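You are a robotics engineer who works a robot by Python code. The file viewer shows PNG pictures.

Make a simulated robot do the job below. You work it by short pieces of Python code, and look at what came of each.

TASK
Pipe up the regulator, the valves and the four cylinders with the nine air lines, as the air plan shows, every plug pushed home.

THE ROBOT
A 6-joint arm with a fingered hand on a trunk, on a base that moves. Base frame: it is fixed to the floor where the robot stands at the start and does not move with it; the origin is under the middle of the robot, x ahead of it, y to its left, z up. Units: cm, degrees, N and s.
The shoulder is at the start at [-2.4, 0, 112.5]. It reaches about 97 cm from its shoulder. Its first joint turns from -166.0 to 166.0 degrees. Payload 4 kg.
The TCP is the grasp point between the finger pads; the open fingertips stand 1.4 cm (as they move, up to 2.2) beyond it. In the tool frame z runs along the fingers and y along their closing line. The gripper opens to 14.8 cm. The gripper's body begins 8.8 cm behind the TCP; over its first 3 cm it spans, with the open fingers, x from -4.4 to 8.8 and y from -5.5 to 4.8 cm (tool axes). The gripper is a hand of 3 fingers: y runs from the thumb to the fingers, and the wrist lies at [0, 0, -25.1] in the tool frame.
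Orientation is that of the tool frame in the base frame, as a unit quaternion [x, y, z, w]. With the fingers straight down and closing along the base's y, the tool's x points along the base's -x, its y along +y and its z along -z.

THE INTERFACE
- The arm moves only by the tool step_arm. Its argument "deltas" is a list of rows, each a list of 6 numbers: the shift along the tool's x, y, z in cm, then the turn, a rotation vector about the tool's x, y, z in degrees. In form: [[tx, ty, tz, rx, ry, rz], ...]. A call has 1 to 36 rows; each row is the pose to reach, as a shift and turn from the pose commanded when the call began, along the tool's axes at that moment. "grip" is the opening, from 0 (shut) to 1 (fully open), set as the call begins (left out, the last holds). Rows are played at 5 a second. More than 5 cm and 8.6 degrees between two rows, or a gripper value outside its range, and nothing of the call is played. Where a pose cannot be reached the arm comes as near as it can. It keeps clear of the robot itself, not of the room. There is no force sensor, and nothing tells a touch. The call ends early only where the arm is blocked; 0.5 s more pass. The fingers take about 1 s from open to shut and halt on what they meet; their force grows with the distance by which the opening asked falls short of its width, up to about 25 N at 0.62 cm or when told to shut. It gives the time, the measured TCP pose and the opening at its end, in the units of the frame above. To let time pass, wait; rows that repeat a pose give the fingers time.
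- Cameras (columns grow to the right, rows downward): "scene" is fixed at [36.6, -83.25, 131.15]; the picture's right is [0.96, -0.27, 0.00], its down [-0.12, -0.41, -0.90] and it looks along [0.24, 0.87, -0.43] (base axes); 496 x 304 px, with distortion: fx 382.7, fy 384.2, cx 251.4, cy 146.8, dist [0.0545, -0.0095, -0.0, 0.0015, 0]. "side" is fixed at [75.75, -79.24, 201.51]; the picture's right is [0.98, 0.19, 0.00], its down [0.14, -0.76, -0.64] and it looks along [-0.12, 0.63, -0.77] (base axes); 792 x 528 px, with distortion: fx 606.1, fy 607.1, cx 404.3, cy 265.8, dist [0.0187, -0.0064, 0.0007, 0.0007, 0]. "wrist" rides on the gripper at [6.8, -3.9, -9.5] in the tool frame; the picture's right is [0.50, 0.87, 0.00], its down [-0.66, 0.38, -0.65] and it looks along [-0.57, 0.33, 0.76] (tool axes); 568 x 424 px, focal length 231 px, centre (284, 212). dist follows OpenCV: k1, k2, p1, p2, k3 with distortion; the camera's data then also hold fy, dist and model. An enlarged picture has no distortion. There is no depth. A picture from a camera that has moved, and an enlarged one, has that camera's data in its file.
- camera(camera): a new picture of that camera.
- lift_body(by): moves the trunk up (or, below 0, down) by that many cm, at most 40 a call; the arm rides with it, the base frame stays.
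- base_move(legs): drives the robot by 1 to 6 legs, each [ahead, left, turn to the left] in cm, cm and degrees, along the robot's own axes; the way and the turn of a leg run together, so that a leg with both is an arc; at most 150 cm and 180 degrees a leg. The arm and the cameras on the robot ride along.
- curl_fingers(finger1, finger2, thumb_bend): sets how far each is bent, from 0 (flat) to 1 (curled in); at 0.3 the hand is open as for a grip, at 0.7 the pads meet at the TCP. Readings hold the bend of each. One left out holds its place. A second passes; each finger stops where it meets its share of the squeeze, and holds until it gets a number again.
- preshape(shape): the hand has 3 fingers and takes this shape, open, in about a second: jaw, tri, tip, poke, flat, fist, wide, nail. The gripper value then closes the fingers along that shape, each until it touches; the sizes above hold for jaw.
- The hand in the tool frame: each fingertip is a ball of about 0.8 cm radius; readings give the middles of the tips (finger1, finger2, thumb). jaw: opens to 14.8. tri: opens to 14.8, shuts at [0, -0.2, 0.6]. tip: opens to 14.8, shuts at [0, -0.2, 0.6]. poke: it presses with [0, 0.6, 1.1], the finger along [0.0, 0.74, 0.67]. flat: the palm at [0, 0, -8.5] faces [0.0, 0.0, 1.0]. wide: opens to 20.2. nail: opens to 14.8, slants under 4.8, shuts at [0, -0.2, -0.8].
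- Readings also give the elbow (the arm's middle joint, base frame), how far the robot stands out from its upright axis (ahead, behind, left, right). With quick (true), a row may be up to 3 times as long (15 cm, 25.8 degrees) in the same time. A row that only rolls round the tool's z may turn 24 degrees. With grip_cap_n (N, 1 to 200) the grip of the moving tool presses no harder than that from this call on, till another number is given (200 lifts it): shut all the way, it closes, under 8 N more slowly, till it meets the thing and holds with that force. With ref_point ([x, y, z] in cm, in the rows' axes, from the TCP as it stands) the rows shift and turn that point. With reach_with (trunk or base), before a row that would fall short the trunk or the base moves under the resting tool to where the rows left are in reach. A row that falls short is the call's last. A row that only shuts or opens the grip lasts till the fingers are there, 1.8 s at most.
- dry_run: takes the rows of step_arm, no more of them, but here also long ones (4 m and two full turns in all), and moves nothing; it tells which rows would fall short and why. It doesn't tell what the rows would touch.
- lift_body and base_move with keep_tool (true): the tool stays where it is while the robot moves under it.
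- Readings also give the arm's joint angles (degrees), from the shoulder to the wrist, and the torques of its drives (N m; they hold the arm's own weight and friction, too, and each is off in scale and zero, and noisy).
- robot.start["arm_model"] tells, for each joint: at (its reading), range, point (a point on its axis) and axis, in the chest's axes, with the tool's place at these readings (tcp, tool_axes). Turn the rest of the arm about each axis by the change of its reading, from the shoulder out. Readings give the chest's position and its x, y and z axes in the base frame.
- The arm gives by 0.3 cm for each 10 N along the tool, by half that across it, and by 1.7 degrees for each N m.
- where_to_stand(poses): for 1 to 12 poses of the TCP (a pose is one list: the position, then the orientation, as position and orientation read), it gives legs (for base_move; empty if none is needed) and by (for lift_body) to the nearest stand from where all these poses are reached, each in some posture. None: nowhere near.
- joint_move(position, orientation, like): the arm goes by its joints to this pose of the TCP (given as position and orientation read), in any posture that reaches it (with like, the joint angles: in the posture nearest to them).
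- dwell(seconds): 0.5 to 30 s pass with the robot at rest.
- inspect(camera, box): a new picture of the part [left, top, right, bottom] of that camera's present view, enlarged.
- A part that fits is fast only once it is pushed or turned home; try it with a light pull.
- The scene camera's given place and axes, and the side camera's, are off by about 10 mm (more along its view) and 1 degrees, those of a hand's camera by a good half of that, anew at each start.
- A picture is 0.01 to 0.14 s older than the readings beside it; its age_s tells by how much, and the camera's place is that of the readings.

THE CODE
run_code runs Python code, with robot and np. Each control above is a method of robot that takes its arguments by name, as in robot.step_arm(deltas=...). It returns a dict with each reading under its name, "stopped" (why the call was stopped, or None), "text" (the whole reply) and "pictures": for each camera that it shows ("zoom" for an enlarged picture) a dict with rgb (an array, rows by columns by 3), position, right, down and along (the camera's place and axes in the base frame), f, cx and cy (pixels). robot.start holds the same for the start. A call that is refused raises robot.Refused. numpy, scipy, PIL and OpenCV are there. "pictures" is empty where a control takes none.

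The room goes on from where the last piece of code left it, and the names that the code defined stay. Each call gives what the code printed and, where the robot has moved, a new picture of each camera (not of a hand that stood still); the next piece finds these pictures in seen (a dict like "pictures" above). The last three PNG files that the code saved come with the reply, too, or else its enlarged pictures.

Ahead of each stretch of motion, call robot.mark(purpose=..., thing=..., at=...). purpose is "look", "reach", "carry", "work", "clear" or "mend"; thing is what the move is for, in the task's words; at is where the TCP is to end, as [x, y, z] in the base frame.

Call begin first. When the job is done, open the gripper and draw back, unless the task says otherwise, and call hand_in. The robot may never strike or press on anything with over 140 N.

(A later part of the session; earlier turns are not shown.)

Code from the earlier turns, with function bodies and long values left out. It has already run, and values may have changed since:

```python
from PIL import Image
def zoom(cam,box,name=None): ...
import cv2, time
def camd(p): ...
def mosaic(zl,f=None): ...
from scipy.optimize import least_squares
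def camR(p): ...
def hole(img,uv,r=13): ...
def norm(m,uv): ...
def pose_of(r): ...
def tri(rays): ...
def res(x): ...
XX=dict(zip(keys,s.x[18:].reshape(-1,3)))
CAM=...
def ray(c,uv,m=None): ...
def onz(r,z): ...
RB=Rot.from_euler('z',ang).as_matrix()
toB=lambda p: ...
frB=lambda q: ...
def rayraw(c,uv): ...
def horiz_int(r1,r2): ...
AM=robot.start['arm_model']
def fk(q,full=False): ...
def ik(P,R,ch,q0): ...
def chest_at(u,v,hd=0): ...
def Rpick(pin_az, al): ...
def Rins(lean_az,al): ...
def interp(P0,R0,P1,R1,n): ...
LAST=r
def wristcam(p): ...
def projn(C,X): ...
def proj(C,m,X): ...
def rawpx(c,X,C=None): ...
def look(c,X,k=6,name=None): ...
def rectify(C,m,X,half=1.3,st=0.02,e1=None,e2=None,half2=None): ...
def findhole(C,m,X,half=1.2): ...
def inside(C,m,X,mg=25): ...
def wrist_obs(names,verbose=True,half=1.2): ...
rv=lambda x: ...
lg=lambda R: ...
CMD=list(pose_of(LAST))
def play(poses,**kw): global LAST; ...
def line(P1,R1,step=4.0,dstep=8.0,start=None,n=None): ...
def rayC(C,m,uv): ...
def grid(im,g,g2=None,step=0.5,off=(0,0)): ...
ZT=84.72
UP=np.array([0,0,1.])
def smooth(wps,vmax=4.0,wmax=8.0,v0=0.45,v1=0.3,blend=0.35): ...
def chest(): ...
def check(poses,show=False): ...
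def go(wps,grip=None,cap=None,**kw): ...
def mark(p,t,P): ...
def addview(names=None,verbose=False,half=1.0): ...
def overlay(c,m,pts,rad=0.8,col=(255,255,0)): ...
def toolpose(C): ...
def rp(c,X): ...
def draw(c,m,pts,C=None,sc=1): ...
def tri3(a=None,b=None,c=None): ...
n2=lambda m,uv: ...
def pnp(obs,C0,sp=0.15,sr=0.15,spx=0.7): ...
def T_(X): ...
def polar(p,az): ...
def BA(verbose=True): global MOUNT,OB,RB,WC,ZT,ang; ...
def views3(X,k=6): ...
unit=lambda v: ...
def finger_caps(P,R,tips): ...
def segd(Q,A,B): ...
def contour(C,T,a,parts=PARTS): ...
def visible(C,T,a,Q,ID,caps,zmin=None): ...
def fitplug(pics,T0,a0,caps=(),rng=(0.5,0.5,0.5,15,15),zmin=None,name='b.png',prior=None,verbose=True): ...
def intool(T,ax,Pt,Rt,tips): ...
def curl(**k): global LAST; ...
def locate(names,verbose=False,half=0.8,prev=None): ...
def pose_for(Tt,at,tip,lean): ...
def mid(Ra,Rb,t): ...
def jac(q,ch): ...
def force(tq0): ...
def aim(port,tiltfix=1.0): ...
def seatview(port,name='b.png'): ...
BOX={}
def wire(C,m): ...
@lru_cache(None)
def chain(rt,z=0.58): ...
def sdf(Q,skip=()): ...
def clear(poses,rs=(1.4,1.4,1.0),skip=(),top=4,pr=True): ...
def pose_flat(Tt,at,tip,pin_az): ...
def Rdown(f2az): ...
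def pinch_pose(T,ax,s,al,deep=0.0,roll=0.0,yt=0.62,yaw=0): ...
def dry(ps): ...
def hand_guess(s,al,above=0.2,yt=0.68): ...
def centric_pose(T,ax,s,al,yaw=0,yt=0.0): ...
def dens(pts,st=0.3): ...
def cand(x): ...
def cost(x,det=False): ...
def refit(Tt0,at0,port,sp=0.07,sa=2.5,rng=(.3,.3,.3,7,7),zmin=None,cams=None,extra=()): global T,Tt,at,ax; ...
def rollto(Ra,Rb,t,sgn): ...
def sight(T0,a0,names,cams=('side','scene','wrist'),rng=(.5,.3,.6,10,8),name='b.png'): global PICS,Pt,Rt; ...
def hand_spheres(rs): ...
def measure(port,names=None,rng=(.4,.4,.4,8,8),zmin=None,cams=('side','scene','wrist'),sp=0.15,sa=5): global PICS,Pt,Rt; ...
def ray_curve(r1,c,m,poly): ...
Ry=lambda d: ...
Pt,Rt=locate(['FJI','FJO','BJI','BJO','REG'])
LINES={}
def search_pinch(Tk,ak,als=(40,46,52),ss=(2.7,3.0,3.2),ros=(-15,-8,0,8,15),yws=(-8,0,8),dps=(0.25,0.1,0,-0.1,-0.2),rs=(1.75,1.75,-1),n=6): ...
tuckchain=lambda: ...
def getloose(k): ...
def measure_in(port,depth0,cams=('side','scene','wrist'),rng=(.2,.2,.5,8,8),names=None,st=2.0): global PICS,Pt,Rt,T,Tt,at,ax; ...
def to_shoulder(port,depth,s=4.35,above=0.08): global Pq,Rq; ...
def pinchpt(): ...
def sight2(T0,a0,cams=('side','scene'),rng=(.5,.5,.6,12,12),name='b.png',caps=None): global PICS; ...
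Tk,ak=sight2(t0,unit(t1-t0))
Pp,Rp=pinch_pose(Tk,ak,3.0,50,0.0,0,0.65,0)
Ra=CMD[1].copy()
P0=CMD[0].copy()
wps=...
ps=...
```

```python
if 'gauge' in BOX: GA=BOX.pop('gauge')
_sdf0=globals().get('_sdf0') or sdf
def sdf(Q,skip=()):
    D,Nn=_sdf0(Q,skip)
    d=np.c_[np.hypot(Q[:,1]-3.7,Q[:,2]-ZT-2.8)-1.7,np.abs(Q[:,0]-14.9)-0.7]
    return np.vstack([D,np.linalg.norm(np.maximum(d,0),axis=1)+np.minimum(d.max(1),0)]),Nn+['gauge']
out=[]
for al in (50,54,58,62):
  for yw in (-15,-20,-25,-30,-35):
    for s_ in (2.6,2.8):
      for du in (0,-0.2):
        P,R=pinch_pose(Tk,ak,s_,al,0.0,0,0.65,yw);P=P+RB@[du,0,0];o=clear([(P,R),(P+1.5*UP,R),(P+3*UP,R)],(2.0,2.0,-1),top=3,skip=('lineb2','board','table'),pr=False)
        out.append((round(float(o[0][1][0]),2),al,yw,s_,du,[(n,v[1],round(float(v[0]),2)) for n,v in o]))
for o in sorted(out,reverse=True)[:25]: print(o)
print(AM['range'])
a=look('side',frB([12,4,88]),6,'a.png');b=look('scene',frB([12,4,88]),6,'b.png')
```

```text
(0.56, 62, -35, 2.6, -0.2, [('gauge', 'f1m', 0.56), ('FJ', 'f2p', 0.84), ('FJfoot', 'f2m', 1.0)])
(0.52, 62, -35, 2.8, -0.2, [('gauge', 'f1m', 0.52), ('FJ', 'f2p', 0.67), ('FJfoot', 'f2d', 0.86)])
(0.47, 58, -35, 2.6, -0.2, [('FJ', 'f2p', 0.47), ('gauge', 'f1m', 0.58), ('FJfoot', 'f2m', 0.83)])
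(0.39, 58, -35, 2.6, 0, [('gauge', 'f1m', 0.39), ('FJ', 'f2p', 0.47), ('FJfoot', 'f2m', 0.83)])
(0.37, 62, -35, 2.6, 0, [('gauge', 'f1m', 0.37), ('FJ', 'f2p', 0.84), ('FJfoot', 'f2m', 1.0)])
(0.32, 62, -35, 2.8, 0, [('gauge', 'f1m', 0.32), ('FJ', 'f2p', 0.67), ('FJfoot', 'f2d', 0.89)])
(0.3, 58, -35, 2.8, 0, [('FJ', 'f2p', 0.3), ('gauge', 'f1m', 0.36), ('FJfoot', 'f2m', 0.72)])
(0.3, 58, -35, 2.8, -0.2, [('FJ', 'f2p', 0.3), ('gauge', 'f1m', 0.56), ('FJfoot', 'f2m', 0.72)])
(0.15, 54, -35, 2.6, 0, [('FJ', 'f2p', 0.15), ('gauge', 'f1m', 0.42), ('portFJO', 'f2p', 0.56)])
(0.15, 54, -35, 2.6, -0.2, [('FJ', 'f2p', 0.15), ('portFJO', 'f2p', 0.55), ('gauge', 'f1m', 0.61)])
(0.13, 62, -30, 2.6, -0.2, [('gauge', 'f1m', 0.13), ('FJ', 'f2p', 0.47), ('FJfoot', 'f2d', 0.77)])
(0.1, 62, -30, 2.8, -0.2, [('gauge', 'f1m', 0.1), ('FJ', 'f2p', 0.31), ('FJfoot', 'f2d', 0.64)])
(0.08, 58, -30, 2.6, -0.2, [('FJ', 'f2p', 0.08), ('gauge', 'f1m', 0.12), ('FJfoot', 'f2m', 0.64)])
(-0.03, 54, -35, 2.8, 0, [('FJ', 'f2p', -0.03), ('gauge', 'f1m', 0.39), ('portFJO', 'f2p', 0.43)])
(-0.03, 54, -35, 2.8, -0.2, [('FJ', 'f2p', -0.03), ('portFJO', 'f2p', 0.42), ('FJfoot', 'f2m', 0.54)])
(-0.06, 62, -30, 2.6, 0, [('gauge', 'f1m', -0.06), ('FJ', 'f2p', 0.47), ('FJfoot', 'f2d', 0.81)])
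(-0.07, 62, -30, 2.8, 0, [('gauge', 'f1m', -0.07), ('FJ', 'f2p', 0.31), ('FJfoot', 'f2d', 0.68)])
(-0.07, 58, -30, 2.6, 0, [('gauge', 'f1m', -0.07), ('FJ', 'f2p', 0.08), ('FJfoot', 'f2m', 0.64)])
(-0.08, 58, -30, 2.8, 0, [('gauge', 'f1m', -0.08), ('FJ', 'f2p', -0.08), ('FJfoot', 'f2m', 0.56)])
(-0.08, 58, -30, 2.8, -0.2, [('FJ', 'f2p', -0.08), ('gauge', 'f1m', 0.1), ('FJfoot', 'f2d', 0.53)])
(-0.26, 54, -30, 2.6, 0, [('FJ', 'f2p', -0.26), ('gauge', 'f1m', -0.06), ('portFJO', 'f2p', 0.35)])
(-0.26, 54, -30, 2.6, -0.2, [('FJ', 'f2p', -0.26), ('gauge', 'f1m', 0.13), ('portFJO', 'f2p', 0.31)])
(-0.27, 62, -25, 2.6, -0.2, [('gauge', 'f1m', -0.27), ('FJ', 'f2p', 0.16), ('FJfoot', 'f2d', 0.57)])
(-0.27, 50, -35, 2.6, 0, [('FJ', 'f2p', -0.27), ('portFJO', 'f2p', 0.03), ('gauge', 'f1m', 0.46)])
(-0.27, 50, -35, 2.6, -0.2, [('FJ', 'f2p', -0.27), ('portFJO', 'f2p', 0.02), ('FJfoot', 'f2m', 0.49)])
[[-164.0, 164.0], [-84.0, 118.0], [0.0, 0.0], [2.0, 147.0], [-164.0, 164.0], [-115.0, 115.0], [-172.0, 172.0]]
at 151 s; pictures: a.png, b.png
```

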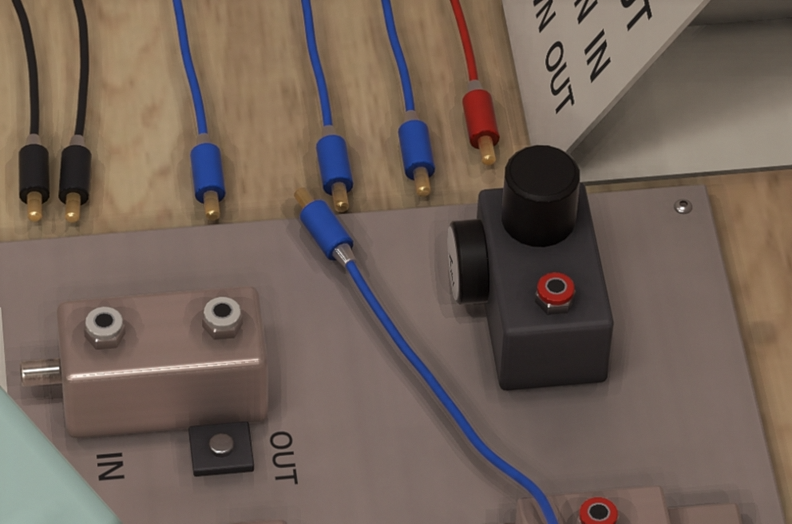

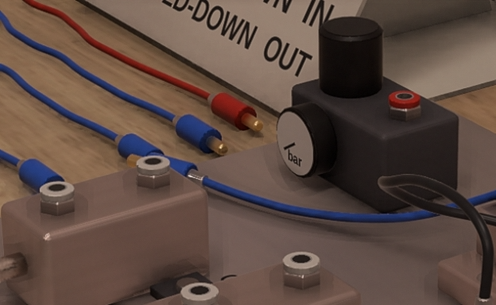

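```python
Pp,Rp=pinch_pose(Tk,ak,2.6,57,0.0,0,0.65,-34);Pp=Pp+RB@[-0.1,0,0]
wps=[(P0-3.0*Ra[:,2]+0.5*UP,Ra),
     (frB([10,-29,102]),rollto(Ra,Rp,0.15,1)),
     (frB([9,-15,103]),rollto(Ra,Rp,0.5,1)),
     (frB([9.5,1,98]),rollto(Ra,Rp,0.88,1)),
     (Pp+4.5*UP,Rp),(Pp+2.2*UP,Rp)]
ps=smooth(wps);ok=check(ps);o=clear(ps[1:],(2.1,2.1,-1),top=6)
if ok and o[0][1][0]>0.1:
    mark('clear','blue line plug in V4 blue',wps[0][0])
    curl(finger1=0.632,finger2=0.632)
    mark('reach','blue line, second plug',Pp)
    play(ps)
    T,ax=sight(Tk,ak,['FJI','FJO','REG','BJI','BJO','VB'])
```

```text
rows 24 ik err 0.00 min [   2.   19.    0.   78.   53.   38. -135.] max [ 49.  51.   0. 118.  64.  85.  46.] end [  2.  30.   0. 118.  64.  38.  43.]
clear: f1m-gauge 0.74 @22 | f2m-FJ 1.48 @22 | f1dT-lineb2 1.60 @22 | f1dT-board 1.82 @22 | f2p-portFJO 1.88 @22 | f2dT-linek1 1.94 @0
t 152.4 None bend [0.63, 0.63, 1.0] tips [[1.83, 1.1, 0.54], [-1.77, 1.13, 0.55], [0.03, 2.68, -3.85]] err [ 0.015 -0.12  -0.034] tq [2.26, -23.07, 0.02, -6.47, 0.52, 0.52, 0.12]
t 157.6 stopped None TCP(B) [ 9.662  7.198 89.51 ] err [0.092 0.106 0.007] [ 0.01  -0.143 -0.198] gap 3.23
  tips [[1.83, 1.1, 0.54], [-1.77, 1.13, 0.55], [-0.05, 2.69, -3.54]] q [2.1, 29.7, 0.0, 117.4, 63.8, 37.6, 43.5] tq [0.85, -18.32, -0.16, -5.15, 0.27, 0.24, 0.06]
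seen ['FJO']
pnp 1 maxerr 0.04 bad []
true-cmd [ 0.075 -0.068 -0.131] [ 0.03  -0.127 -0.128]
fit x [0.077 0.02  0.032 0.411 0.912] score [0.1, 0.3, 0.3] n [6, 51, 59] tip(B) [ 8.577  9.19  86.534] axis(B) [ 0.375 -0.927  0.007]
at 158 s; pictures: scene, wrist, side, b.png
```

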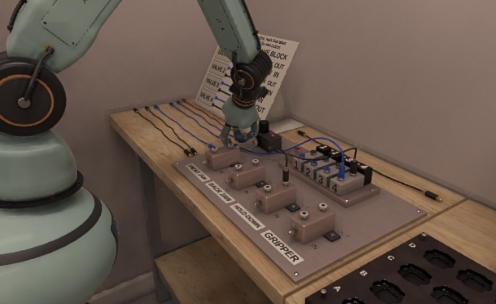

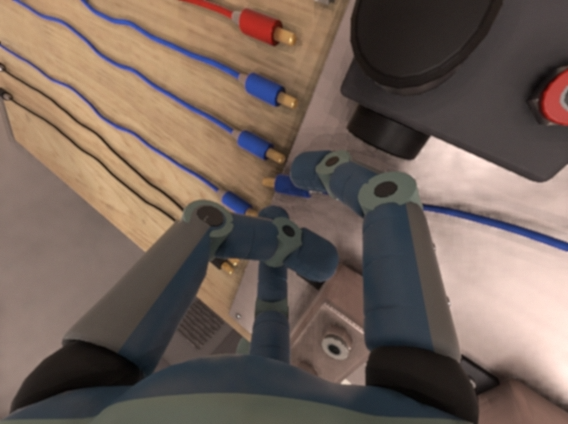

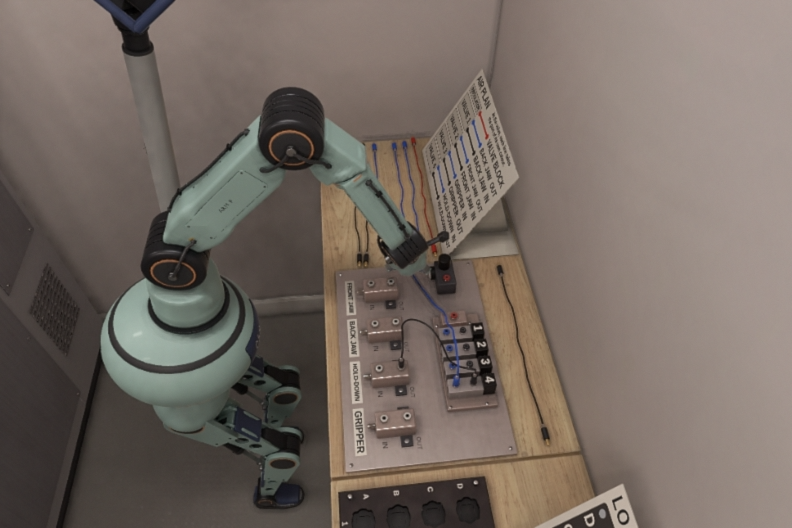

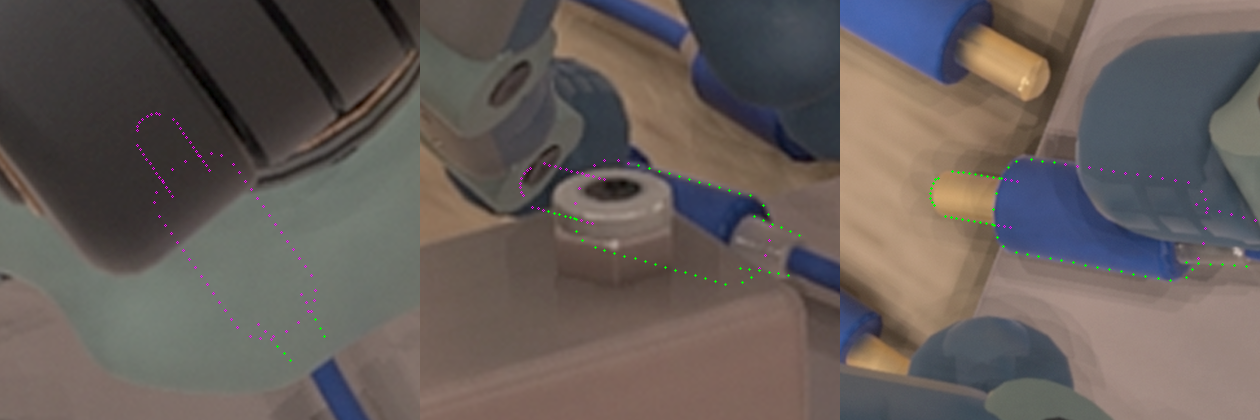

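```python
TQ0=list(LAST['joint torques']);off=(Pt-CMD[0])*0.7
Tk,ak=(T+Tk)/2,unit(ax+ak)
Pp,Rp=pinch_pose(Tk,ak,2.6,57,0.0,0,0.65,-34);Pp=Pp+RB@[-0.08,0,0]-off
play([(Pp+UP*h,Rp) for h in (1.4,0.7,0.4)])
print('F',force(TQ0))
curl(finger1=0.655,finger2=0.655)
play([(Pp+UP*h,Rp) for h in (0.1,-0.1)])
print('F',force(TQ0))
curl(finger1=0.76,finger2=0.76)
print('F',force(TQ0))
Tt,at=hand_guess(2.6,57,0.2,0.55)
measure('FJO',names=['FJO','FJI','REG','VB'],cams=('scene','wrist'),sp=0.3,sa=12,rng=(.5,.4,.5,20,10))
```

```text
t 158.7 stopped None TCP(B) [ 9.625  7.146 87.84 ] err [0.12  0.033 0.026] [-0.084  0.13   0.071] gap 3.26
  tips [[1.83, 1.1, 0.54], [-1.77, 1.13, 0.55], [-0.05, 2.69, -3.54]] q [1.9, 31.8, 0.0, 117.2, 65.4, 36.5, 41.5] tq [0.27, -17.73, -0.24, -4.83, 0.26, 0.19, 0.03]
F [-0.243 -1.02   1.897]
t 159.6 None bend [0.65, 0.65, 0.99] tips [[1.52, 0.97, 0.51], [-1.45, 0.9, 0.64], [-0.05, 2.69, -3.54]] err [0.12  0.033 0.026] tq [0.17, -18.12, 0.06, -5.21, 0.2, 0.28, 0.12]
t 160.4 stopped None TCP(B) [ 9.544  7.119 87.47 ] err [0.039 0.005 0.156] [-0.12  -0.008  0.148] gap 3.22
  tips [[1.52, 0.69, 0.49], [-1.44, 0.7, 0.58], [-0.05, 2.69, -3.54]] q [2.0, 32.2, 0.0, 117.1, 65.9, 36.3, 40.8] tq [0.15, -14.62, -0.05, -3.59, -0.18, -0.33, 0.09]
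F [ 0.302 -1.145  7.946]
t 161.3 None bend [0.68, 0.68, 1.0] tips [[1.24, 0.51, 0.52], [-1.22, 0.43, 0.56], [-0.01, 2.75, -3.38]] err [0.025 0.03  0.166] tq [0.61, -17.73, -0.25, -4.0, 0.0, 0.09, 0.08]
F [1.241 0.413 1.86 ]
seen []
true-cmd [ 0.091 -0.16  -0.013] [0.024 0.008 0.175]
fit x [ 0.163 -0.309 -0.258 -8.218  6.401] score [0.23, 0.22] n [24, 54] tip(B) [ 9.804  9.617 85.944] axis(B) [-0.06  -0.992  0.109]
tip in tool [-0.332 -1.482  2.584] axis [ 0.141  0.765 -0.628] alpha 51.092629338845676
  s 3.04 dist 1.20 x 1.14 above 0.33
  s 2.61 dist 1.32 x -1.26 above 0.35
  s 7.03 dist 2.04 x -0.67 above 1.91
moved in hand [-0.332  0.04   0.5  ] 10.304299009645941  tip-port [ 5.204  9.617 -4.89 ] tilt [ -3.436 -56.85 ]
at 161 s; pictures: scene, wrist, side, b.png
```

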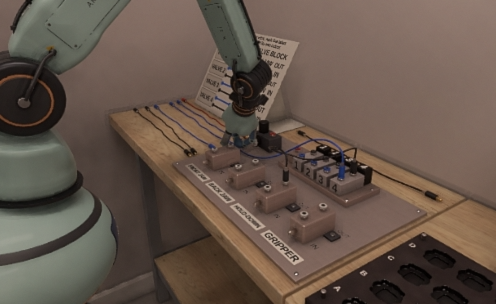

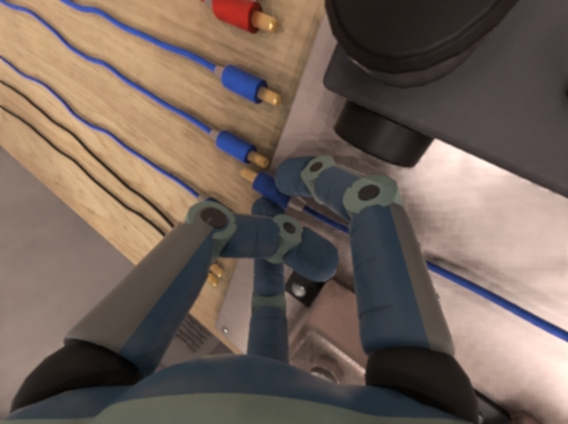

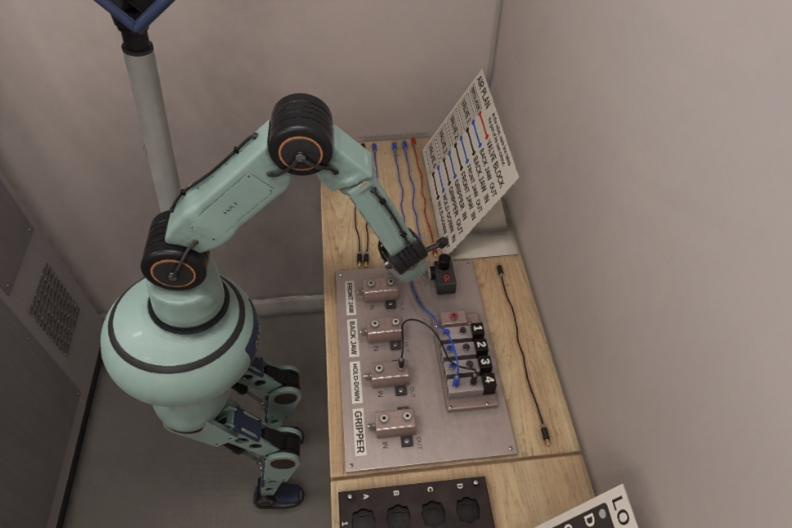

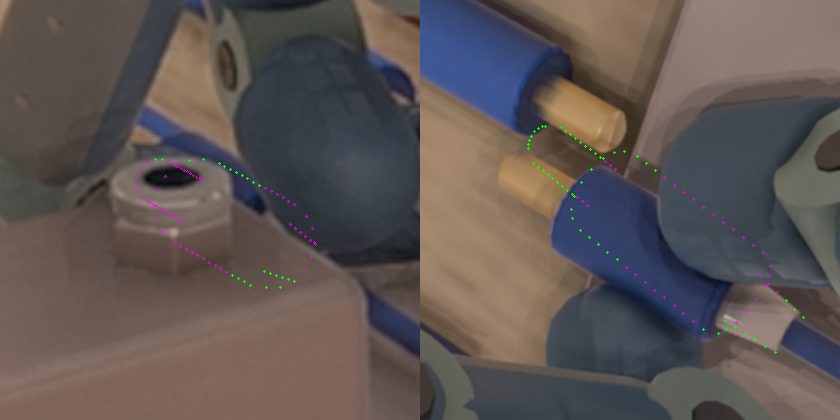

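```python
c=Pt+Rt@np.array([0,0.47,0.54]);c[2]=86.5
a0=RB@np.array([0.1,-1,0]);a0=unit(a0);T0=c-2.7*a0
refit(Rt.T@(T0-Pt),Rt.T@a0,'FJO',sp=0.3,sa=8,rng=(.4,.3,.5,14,6))
```

```text
fit x [-0.071 -0.069 -0.108  3.167  1.873] score [0.24, 0.32] n [28, 57] tip(B) [ 9.433  9.661 86.392] axis(B) [ 0.044 -0.998  0.033]
tip in tool [-0.705 -1.7    2.191] axis [ 0.245  0.794 -0.556] alpha 56.22714855161495
  s 3.16 dist 1.21 x 1.17 above 0.10
  s 2.47 dist 1.16 x -1.12 above 0.11
  s 6.80 dist 2.25 x -0.97 above 1.95
moved in hand [ 0.099 -0.06   0.168] 3.673894434239664  tip-port [ 4.833  9.661 -4.442] tilt [  2.545 -57.209]
at 161 s; pictures: b.png
```

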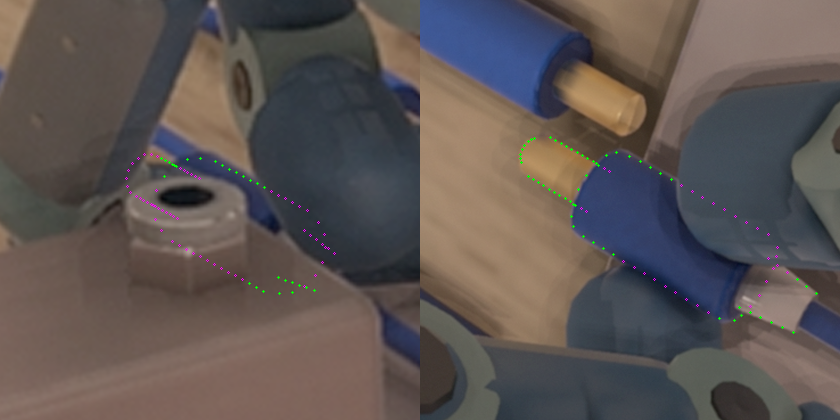

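```python
Ph,Rh=pose_for(Tt,at,XX['HDI']+0.9*UP,-100)
mark('carry','blue line, second plug to HOLD-DOWN IN',Ph)
play([(Pp+UP*h,Rp) for h in (0.5,1.5,3.0,4.8,6.0)])
measure('FJO',names=['FJO','FJI','REG','VB'],cams=('scene','wrist'),sp=0.3,sa=12,rng=(.4,.4,.4,14,10))
```

```text
t 162.8 stopped None TCP(B) [ 9.525  6.989 93.47 ] err [ 0.02  -0.125  0.056] [-0.12  -0.008  0.148] gap 3.04
  tips [[1.02, 0.69, 0.41], [-1.05, 0.58, 0.53], [0.03, 2.77, -3.48]] q [2.1, 24.4, 0.0, 117.6, 57.5, 39.9, 51.3] tq [0.64, -17.21, -0.63, -5.85, 0.21, 0.25, 0.14]
seen ['FJO', 'FJI', 'REG']
pnp 3 maxerr 0.21 bad []
true-cmd [ 0.14  -0.187 -0.042] [-0.071 -0.017  0.059]
fit x [ 0.292 -0.21  -0.237 -4.426  3.474] score [0.27, 0.2] n [21, 51] tip(B) [ 9.095  9.839 92.168] axis(B) [ 0.119 -0.988  0.094]
tip in tool [-1.132 -1.643  2.5  ] axis [ 0.318  0.74  -0.592] alpha 53.666948297543684
  s 3.65 dist 1.06 x 0.99 above 0.16
  s 2.84 dist 0.88 x -0.82 above 0.14
  s 7.18 dist 2.25 x -1.12 above 1.81
moved in hand [-0.427  0.056  0.309] 5.608600859863646  tip-port [4.495 9.838 1.334] tilt [  6.813 -56.631]
at 163 s; pictures: scene, wrist, side, b.png
```

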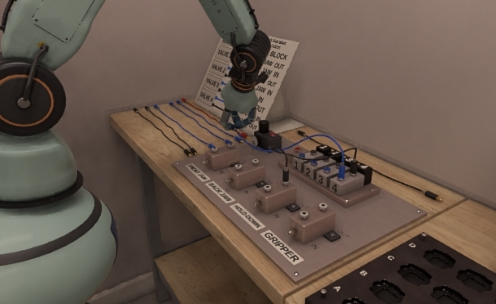

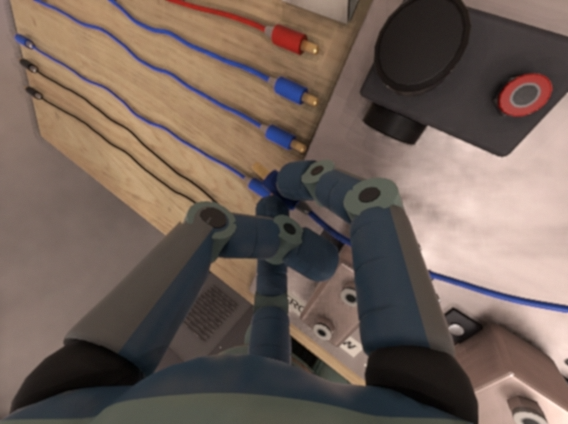

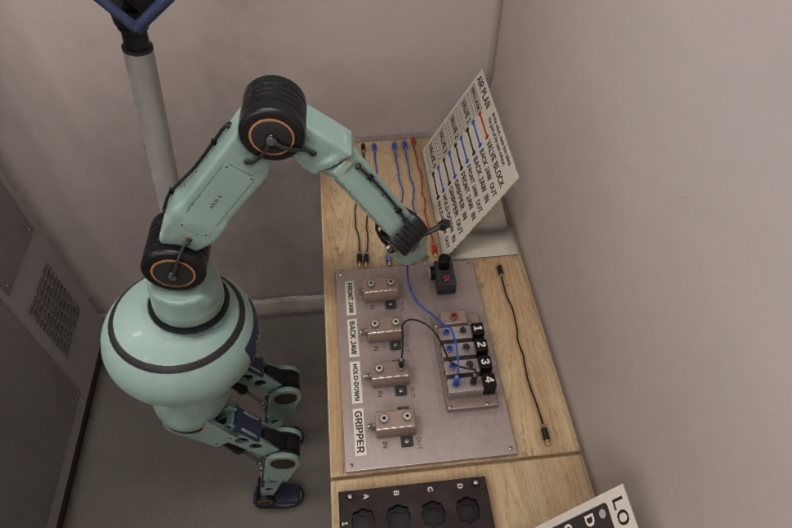

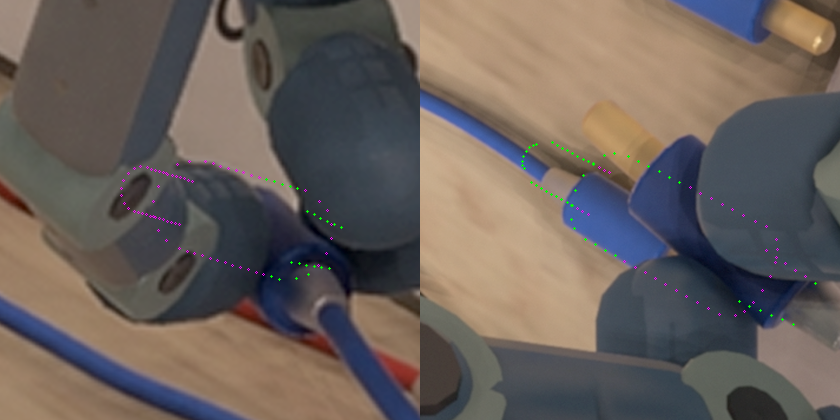

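```python
res=[]
for al0 in (60,75):
    T0,a0=hand_guess(2.2,al0,0.0,0.63)
    refit(T0,a0,'FJO',sp=0.4,sa=20,rng=(.4,.5,.6,14,14));res.append((Tt.copy(),at.copy()))
```

```text
fit x [ 0.449  0.254  0.317 -1.473 -9.653] score [0.31, 0.33] n [52, 56] tip(B) [ 9.499  8.575 93.158] axis(B) [-0.174 -0.961 -0.217]
tip in tool [-0.479 -1.213  1.04 ] axis [ 0.025  0.937 -0.349] alpha 69.57118141955958
  s 2.04 dist 1.45 x 1.45 above -0.07
  s 1.84 dist 0.64 x -0.62 above -0.15
  s 5.32 dist 2.87 x 0.37 above 2.84
moved in hand [-0.479  0.063 -0.56 ] 9.67218018846392  tip-port [4.899 8.574 2.324] tilt [ -9.95  -55.041]
fit x [ 0.207  0.421  0.297  3.354 -1.738] score [0.24, 0.31] n [50, 58] tip(B) [ 9.798  8.335 93.631] axis(B) [-0.248 -0.908 -0.337]
tip in tool [-0.137 -1.324  0.55 ] axis [-0.058  0.972 -0.229] alpha 76.75860281655709
  s 1.92 dist 1.31 x 1.27 above -0.33
  s 1.91 dist 0.91 x -0.80 above -0.42
  s 4.89 dist 3.02 x 0.45 above 2.98
moved in hand [-0.137  0.171 -0.52 ] 3.7721797865758155  tip-port [5.198 8.335 2.797] tilt [-14.221 -52.046]
at 163 s; pictures: b.png
```

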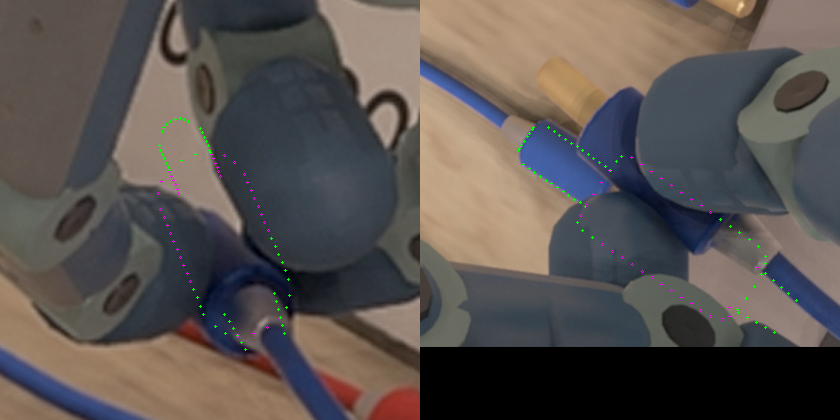

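```python
Image.fromarray(PICS['wrist']['rgb']).save('a.png');Image.fromarray(cv2.resize(PICS['scene']['rgb'],None,fx=2,fy=2,interpolation=cv2.INTER_CUBIC)).save('b.png')
Xp=Pt+Rt@np.array([0,0.63,0.47]);sd=look('side',Xp,6,'c.png')
```

```text
at 163 s; pictures: a.png, b.png, c.png
```

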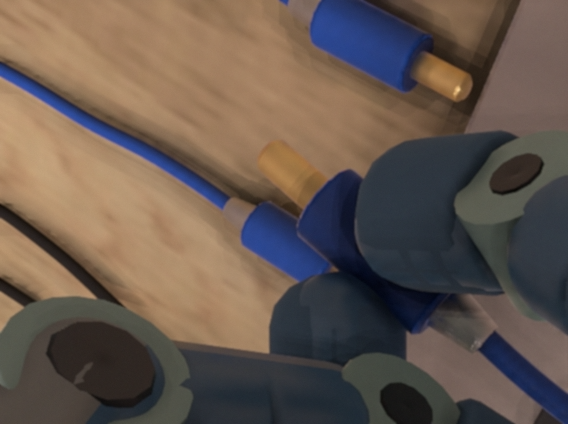

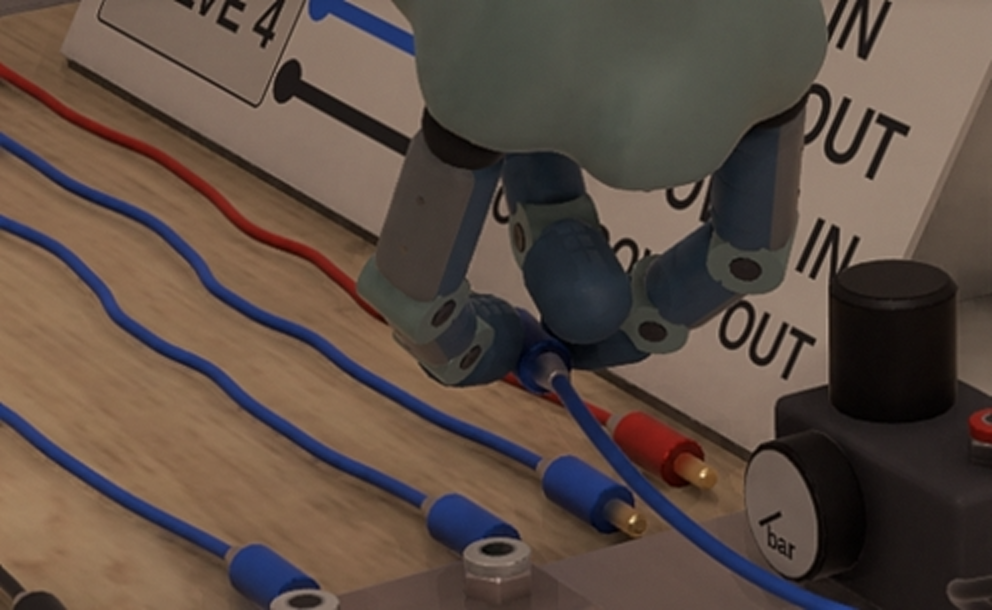

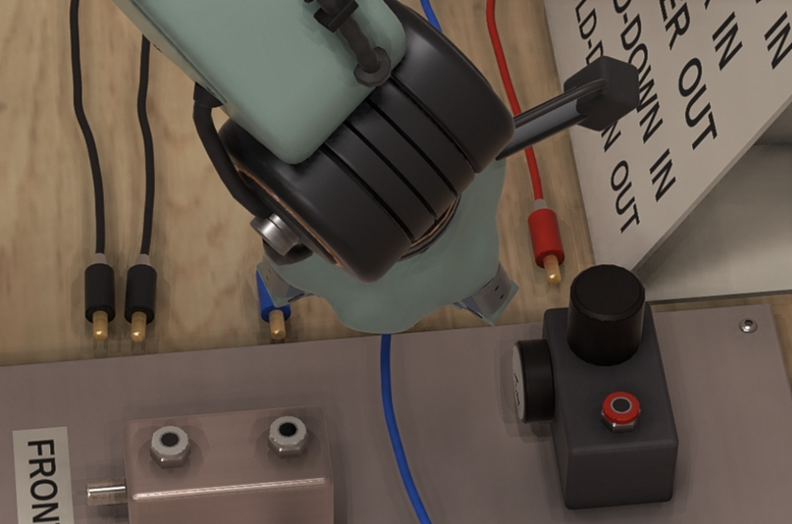

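```python
def byhand(tipuv,bootuv,bootscene=None,cam2='scene'):
    """plug from wrist pixels of the pin tip and boot end; it lies between the two fingertips"""
    C=CAM['wrist'];m=PICS['wrist'];r1=rayC(C,m,tipuv);r2=rayC(C,m,bootuv);d1,d2=unit(r1[1]),unit(r2[1])
    tp=[Pt+Rt@np.array(t) for t in LAST['fingertips'][:2]]
    def f(x):
        A=r1[0]+d1*x[0];B=r2[0]+d2*x[1];a=unit(B-A);ds=[np.linalg.norm(np.cross(t-A,a)) for t in tp]
        o=[(np.linalg.norm(B-A)-4.4)/0.1,(ds[0]-ds[1])/0.15,a@Rt[:,0]/0.15]
        if bootscene is not None: o+=list((proj(CAM[cam2],PICS[cam2],B)-bootscene)/2)
        return o
    x=least_squares(f,[13.5,12.5]).x;A=r1[0]+d1*x[0];B=r2[0]+d2*x[1];print('res',np.round(f(x),2))
    return intool(A,unit(B-A),Pt,Rt,LAST['fingertips'])
T0,a0=byhand((266,148),(484,340),np.array([279,189.]))
refit(T0,a0,'FJO',sp=0.15,sa=5,rng=(.2,.2,.2,6,6))
```

```text
res [-0.16  0.26  0.04  0.51  0.18]
tip in tool [-0.041 -1.276  2.428] axis [ 0.006  0.844 -0.536] alpha 57.60066599474467
  s 2.75 dist 1.23 x 1.04 above 0.65
  s 2.58 dist 1.19 x -1.02 above 0.61
  s 6.58 dist 2.82 x 0.03 above 2.82
fit x [ 0.054 -0.032  0.024 -0.118 -0.126] score [0.42, 0.31] n [27, 56] tip(B) [10.032  9.265 91.998] axis(B) [-0.195 -0.981 -0.012]
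tip in tool [-0.098 -1.239  2.44 ] axis [ 0.008  0.845 -0.534] alpha 57.727645302570224
  s 2.72 dist 1.29 x 1.10 above 0.69
  s 2.55 dist 1.17 x -0.97 above 0.64
  s 6.55 dist 2.87 x 0.07 above 2.86
moved in hand [-0.056  0.036  0.012] 0.17321001609183667  tip-port [5.432 9.265 1.164] tilt [-11.199 -56.186]
at 163 s; pictures: b.png
```

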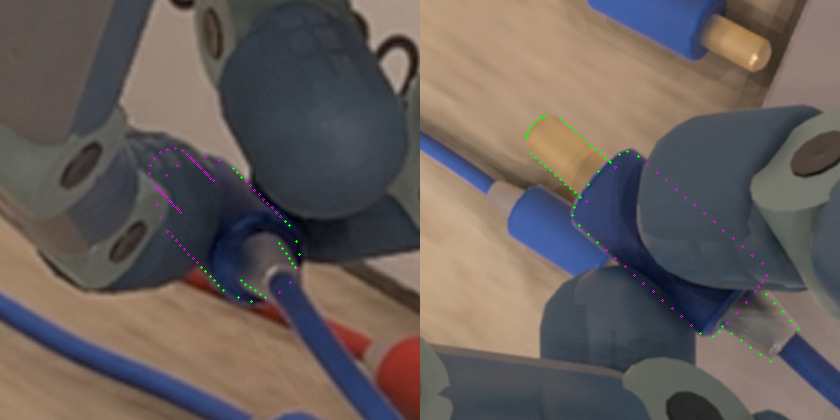

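```python
dz=86.5-(T+2.6*ax)[2]
Pd=CMD[0]+dz*UP;print(dz,(Pd-Pp)@RB)
mark('mend','blue line, second plug: seat the pinch anew',Pp)
play([(CMD[0]+UP*dz*t,Rp) for t in (0.2,0.5,0.78,0.95,1.0)])
print('F',force(TQ0))
curl(finger1=0.652,finger2=0.652)
Tt0,at0=Tt.copy(),at.copy()
measure('FJO',names=['FJO','FJI','REG','VB'],cams=('scene','wrist'),sp=0.3,sa=8,rng=(.4,.3,.4,12,6))
```

```text
-5.467027632437919 [0.    0.    0.533]
t 164.3 stopped None TCP(B) [ 9.501  7.08  88.   ] err [-0.005 -0.034  0.053] [-0.084  0.13   0.071] gap 2.99
  tips [[1.02, 0.69, 0.41], [-1.05, 0.58, 0.53], [0.0, 2.66, -3.39]] q [2.1, 31.6, 0.0, 117.3, 65.3, 36.6, 41.4] tq [0.43, -18.44, -0.25, -4.73, 0.2, 0.21, 0.07]
F [ 0.324 -0.162  0.682]
t 165.3 None bend [0.65, 0.65, 0.99] tips [[1.45, 0.87, 0.6], [-1.44, 0.89, 0.63], [-0.04, 2.69, -3.52]] err [-0.017 -0.04   0.063] tq [0.55, -18.34, -0.26, -4.94, 0.14, 0.28, 0.11]
seen ['FJO']
pnp 1 maxerr 0.02 bad []
true-cmd [ 0.104 -0.198 -0.054] [-0.046  0.041  0.123]
fit x [  0.351  -0.057   0.352 -10.346   1.662] score [0.26, 0.18] n [40, 62] tip(B) [ 9.367  9.001 86.425] axis(B) [-0.017 -1.     0.016]
tip in tool [-0.659 -0.873  2.317] axis [ 0.186  0.815 -0.549] alpha 56.724768885804224
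  s 2.75 dist 1.69 x 1.60 above 0.44
  s 2.22 dist 1.28 x -1.19 above 0.41
  s 6.22 dist 2.90 x -0.54 above 2.80
moved in hand [-0.561  0.367 -0.123] 10.363903260074023  tip-port [ 4.767  9.001 -4.41 ] tilt [ -0.976 -57.28 ]
at 166 s; pictures: scene, wrist, side, b.png
```

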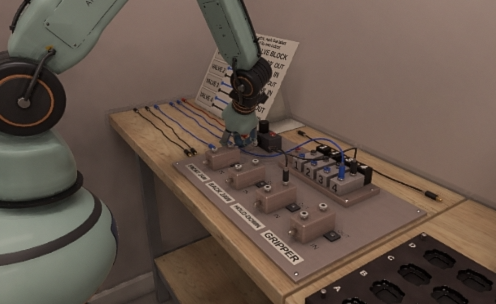

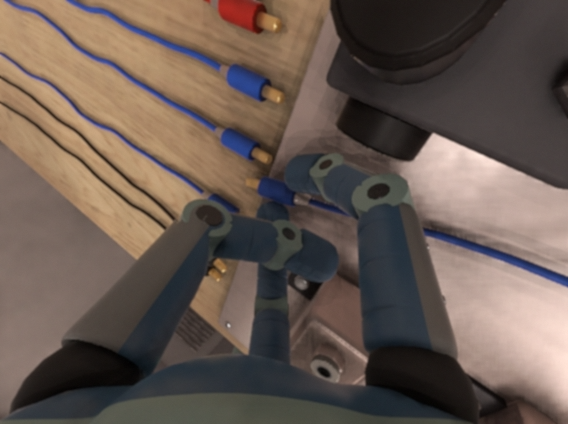

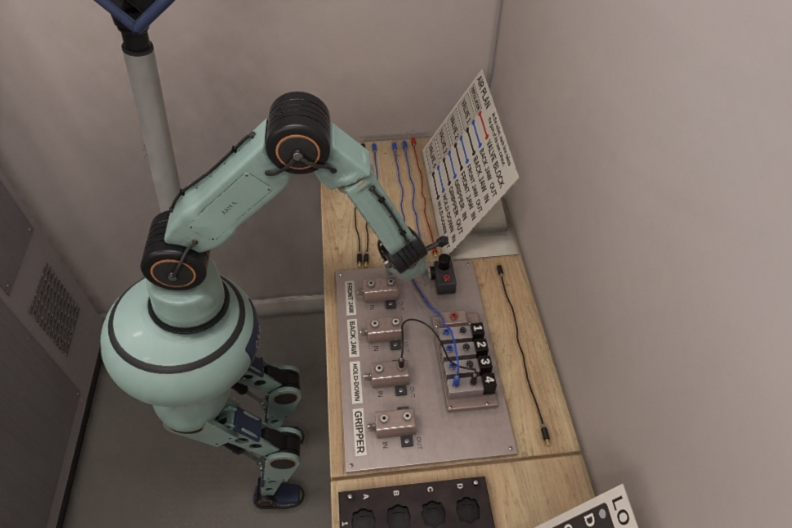

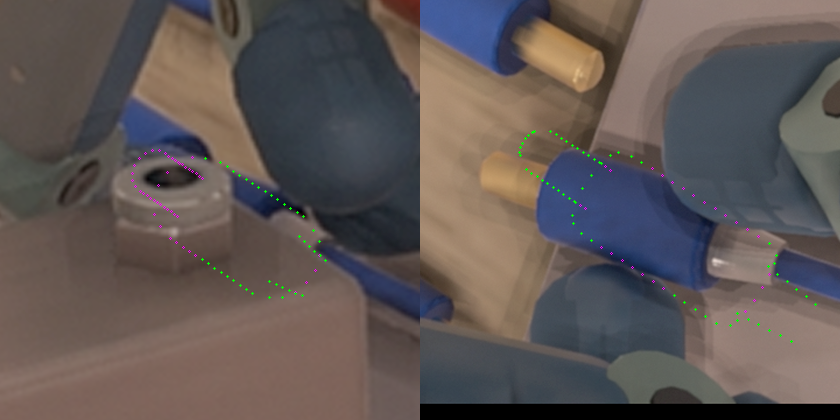

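```python
def flatfit(c,az,z=86.47,cams=('wrist',),s=2.6,rng=(.6,.15,.7,14,3),sz=0.05):
    """plug lying flat: c = guess of the point s on its axis, az = board azimuth of pin->boot"""
    global T,ax,Tt,at
    a0=RB@np.array([np.cos(np.radians(az)),np.sin(np.radians(az)),0]);T0=np.r_[c[:2],z]-s*a0
    caps=[(A,B,r-0.1) for A,B,r in finger_caps(Pt,Rt,LAST['fingertips'])]
    T,ax=fitplug([(CAM[k],PICS[k]) for k in cams],T0,a0,caps,rng=rng,prior=lambda T,a:0.5*(((T+2.4*a)[2]-z)/sz)**2+0.5*(np.degrees(a[2])/1.5)**2)
    Tt,at=intool(T,ax,Pt,Rt,LAST['fingertips']);b=ax@RB;print('az',np.degrees(np.arctan2(b[1],b[0])))
flatfit(Pt+Rt@np.array([0,0.8,0.6]),-76)
```

```text
fit x [ 0.114 -0.02  -0.418 -0.14   0.605] score [0.31] n [57] tip(B) [ 8.695  9.479 86.437] axis(B) [ 0.244 -0.97   0.011]
tip in tool [-1.413 -1.157  2.488] axis [ 0.435  0.749 -0.499] alpha 60.06507229747072
  s 3.71 dist 1.46 x 1.25 above 0.40
  s 2.45 dist 1.28 x -1.09 above 0.37
  s 6.48 dist 3.29 x -1.45 above 2.58
az -75.85990009740159
at 166 s; pictures: b.png
```

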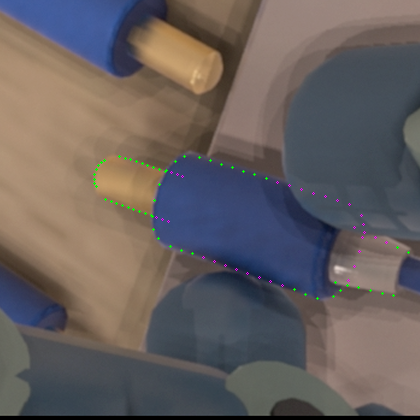

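```python
P1=CMD[0]-0.15*ax-0.22*UP
play([(P1,Rp)])
curl(finger1=0.76,finger2=0.76)
play([(P1+UP*h,Rp) for h in (-0.25,-0.5,-0.6)])
print('F',force(TQ0))
Pt,Rt=locate(['FJO','FJI','REG']);X=Pt+Rt@np.array([0,-0.2,1.0]);PICS={'wrist':look('wrist',X,4),'scene':look('scene',X)}
flatfit(Pt+Rt@np.array([0,0.4,0.5]),-93,s=2.7)
```

```text
t 166.2 stopped None TCP(B) [ 9.586  7.19  87.62 ] err [ 0.118 -0.069 -0.105] [-0.093  0.098  0.181] gap 3.21
  tips [[1.45, 0.87, 0.6], [-1.47, 0.8, 0.61], [-0.04, 2.69, -3.52]] q [1.8, 31.9, 0.0, 117.4, 65.9, 36.3, 41.0] tq [0.51, -17.89, -0.09, -4.51, 0.19, 0.24, 0.04]
t 167.3 None bend [0.69, 0.7, 1.0] tips [[1.04, 0.22, 0.4], [-1.0, 0.21, 0.3], [-0.04, 2.63, -3.59]] err [ 0.108 -0.067 -0.095] tq [0.17, -18.18, -0.05, -4.99, 0.13, 0.17, 0.12]
t 168.3 stopped None TCP(B) [ 9.564  7.082 87.42 ] err [ 0.095 -0.178  0.295] [-0.12  -0.008  0.148] gap 3.36
  tips [[1.06, 0.22, 0.33], [-0.97, 0.14, 0.43], [-0.06, 2.68, -3.68]] q [1.9, 32.4, 0.0, 117.2, 66.3, 36.2, 40.5] tq [0.03, -14.18, -0.56, -3.84, -0.18, -0.34, 0.14]
F [-0.025 -1.564  8.499]
seen []
true-cmd [ 0.119 -0.235  0.181] [0.075 0.116 0.08 ]
fit x [-0.344 -0.003 -0.09   9.323  0.049] score [0.37] n [52] tip(B) [10.254  9.706 86.466] axis(B) [-0.212 -0.977  0.001]
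tip in tool [ 0.111 -1.856  2.211] axis [-0.009  0.837 -0.546] alpha 56.874810778321034
  s 2.76 dist 1.07 x 0.97 above 0.44
  s 2.65 dist 1.13 x -1.06 above 0.40
  s 7.02 dist 2.46 x -0.11 above 2.45
az -102.24200868503408
at 168 s; pictures: scene, wrist, side, b.png
```

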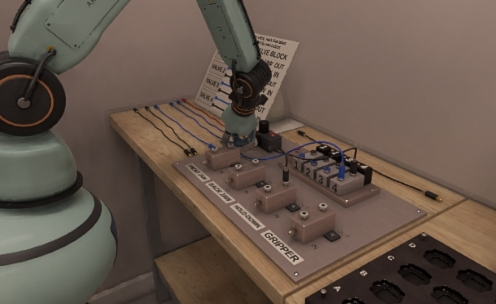

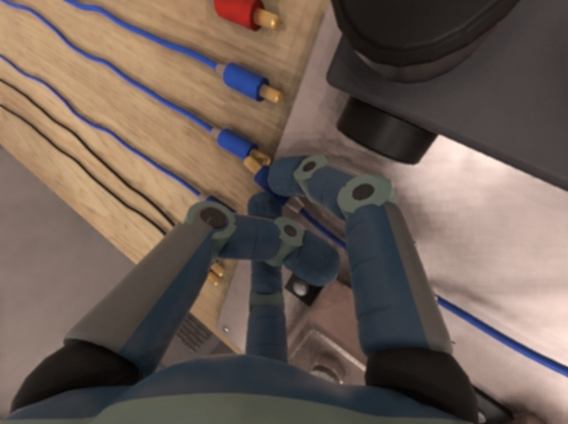

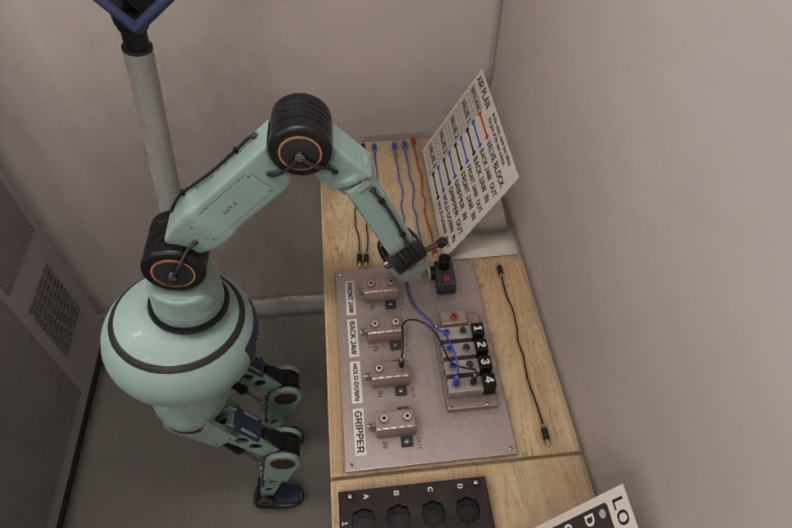

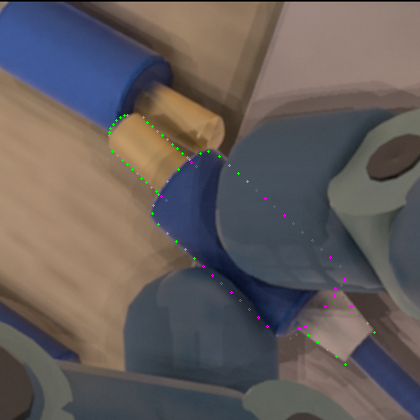

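```python
curl(finger1=0.663,finger2=0.663)
print('F',force(TQ0))
curl(finger1=0.76,finger2=0.76)
print('F',force(TQ0))
Pt,Rt=locate(['FJO','FJI','REG']);X=Pt+Rt@np.array([0,-0.2,1.0]);PICS={'wrist':look('wrist',X,4),'scene':look('scene',X)}
flatfit(Pt+Rt@np.array([0,0.4,0.5]),-98,s=2.7)
```

```text
t 169.5 None bend [0.68, 0.67, 1.0] tips [[1.27, 0.42, 0.5], [-1.48, 0.32, 0.49], [-0.06, 2.68, -3.68]] err [ 0.127 -0.177  0.245] tq [0.11, -15.63, -0.32, -3.66, -0.09, -0.04, 0.11]
F [ 0.813 -1.141  5.674]
t 170.5 None bend [0.68, 0.69, 1.0] tips [[1.16, 0.45, 0.42], [-1.07, 0.46, 0.37], [0.02, 2.83, -3.7]] err [ 0.114 -0.047  0.165] tq [0.63, -16.96, -0.17, -4.01, -0.04, -0.06, 0.04]
F [0.89  0.228 3.298]
seen []
true-cmd [ 0.05  -0.106  0.04 ] [-0.034 -0.014  0.115]
fit x [ 0.257 -0.003 -0.279 -9.355  0.047] score [0.33] n [54] tip(B) [ 9.473 10.089 86.467] axis(B) [ 0.022 -1.     0.001]
tip in tool [-0.639 -2.023  2.147] axis [ 0.224  0.817 -0.531] alpha 57.90178390369431
  s 3.34 dist 1.08 x 1.05 above 0.10
  s 2.88 dist 1.11 x -1.08 above 0.13
  s 7.22 dist 2.46 x -0.96 above 2.20
az -88.72675607753126
at 171 s; pictures: scene, wrist, side, b.png
```

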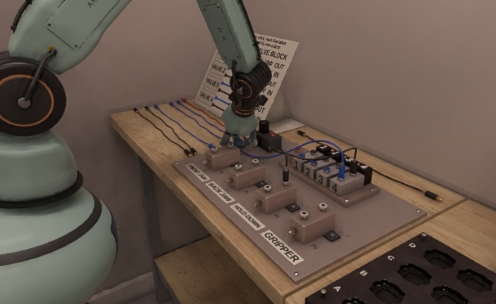

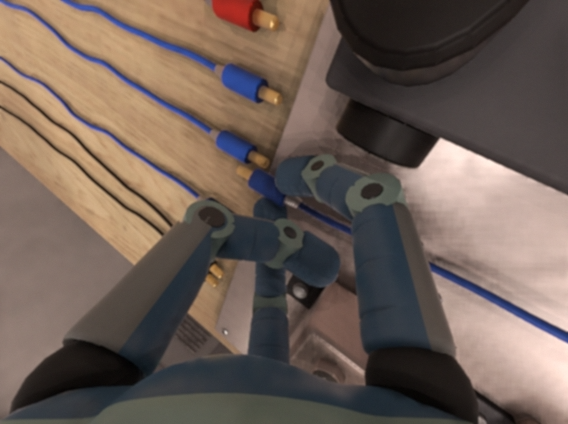

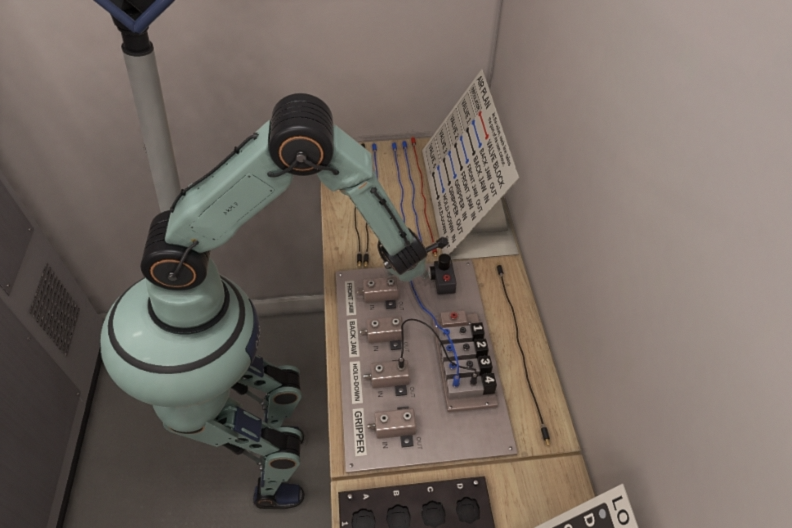

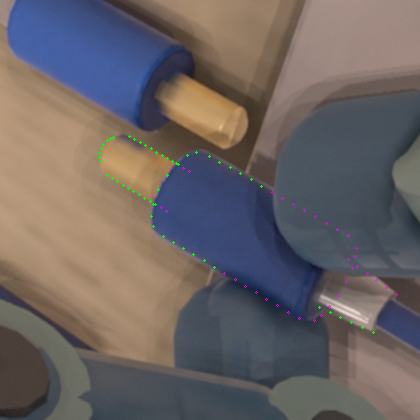

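```python
P2=CMD[0]-0.35*ax+0.5*UP
curl(finger1=0.65,finger2=0.65)
play([(P2,Rp)],grip_cap_n=6)
curl(finger1=0.76,finger2=0.76)
play([(P2+UP*h,Rp) for h in (-0.25,-0.5,-0.6)])
print('F',force(TQ0))
def handfit(az,names=('FJO','FJI','REG'),z=86.47,s=2.7,cams=('wrist',)):
    global Pt,Rt,PICS
    Pt,Rt=locate(list(names));X=Pt+Rt@np.array([0,-0.2,1.0]);PICS={c:look(c,X,4 if c=='wrist' else 6) for c in cams}
    flatfit(Pt+Rt@np.array([0,0.4,0.5]),az,z=z,s=s,cams=cams)
handfit(-98)
```

```text
t 171.8 None bend [0.68, 0.67, 0.99] tips [[1.28, 0.51, 0.37], [-1.41, 0.66, 0.27], [-0.01, 2.78, -3.58]] err [ 0.115 -0.079  0.155] tq [0.2, -16.38, 0.14, -4.62, 0.03, 0.16, 0.09]
t 172.8 stopped None TCP(B) [ 9.528  7.647 87.61 ] err [ 0.067  0.038 -0.015] [-0.12  -0.008  0.148] gap 3.17
  tips [[1.57, 0.74, 0.29], [-1.83, 0.94, 0.26], [0.0, 2.71, -3.56]] q [1.3, 31.9, 0.0, 117.6, 66.3, 36.0, 40.9] tq [0.39, -17.73, -0.17, -4.93, 0.14, 0.34, 0.1]
t 174.2 None bend [0.68, 0.67, 1.0] tips [[1.16, 0.56, 0.39], [-1.25, 0.69, 0.4], [0.05, 2.7, -3.47]] err [0.068 0.006 0.005] tq [0.03, -18.52, -0.35, -4.89, 0.11, 0.17, 0.11]
t 175.2 stopped None TCP(B) [ 9.403  7.549 87.35 ] err [-0.057 -0.06   0.325] [-0.093  0.098  0.181] gap 3.31
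  tips [[1.2, 0.39, 0.26], [-1.23, 0.44, 0.42], [-0.01, 2.75, -3.72]] q [1.4, 32.5, 0.0, 117.4, 66.8, 35.9, 40.3] tq [0.14, -14.59, -0.3, -4.2, -0.01, -0.49, 0.08]
F [-1.063 -1.619  8.632]
seen []
true-cmd [-0.033 -0.253  0.293] [0.036 0.063 0.118]
fit x [ 0.374  0.003 -0.168 -9.911  0.037] score [0.31] n [54] tip(B) [ 9.238 10.199 86.472] axis(B) [ 0.032 -0.999  0.001]
tip in tool [-0.76  -1.839  2.207] axis [ 0.233  0.815 -0.531] alpha 57.9198894050082
  s 3.31 dist 1.29 x 1.19 above 0.40
  s 2.70 dist 1.16 x -1.10 above 0.25
  s 7.06 dist 2.63 x -0.90 above 2.39
az -88.18564248876348
at 175 s; pictures: scene, wrist, side, b.png
```

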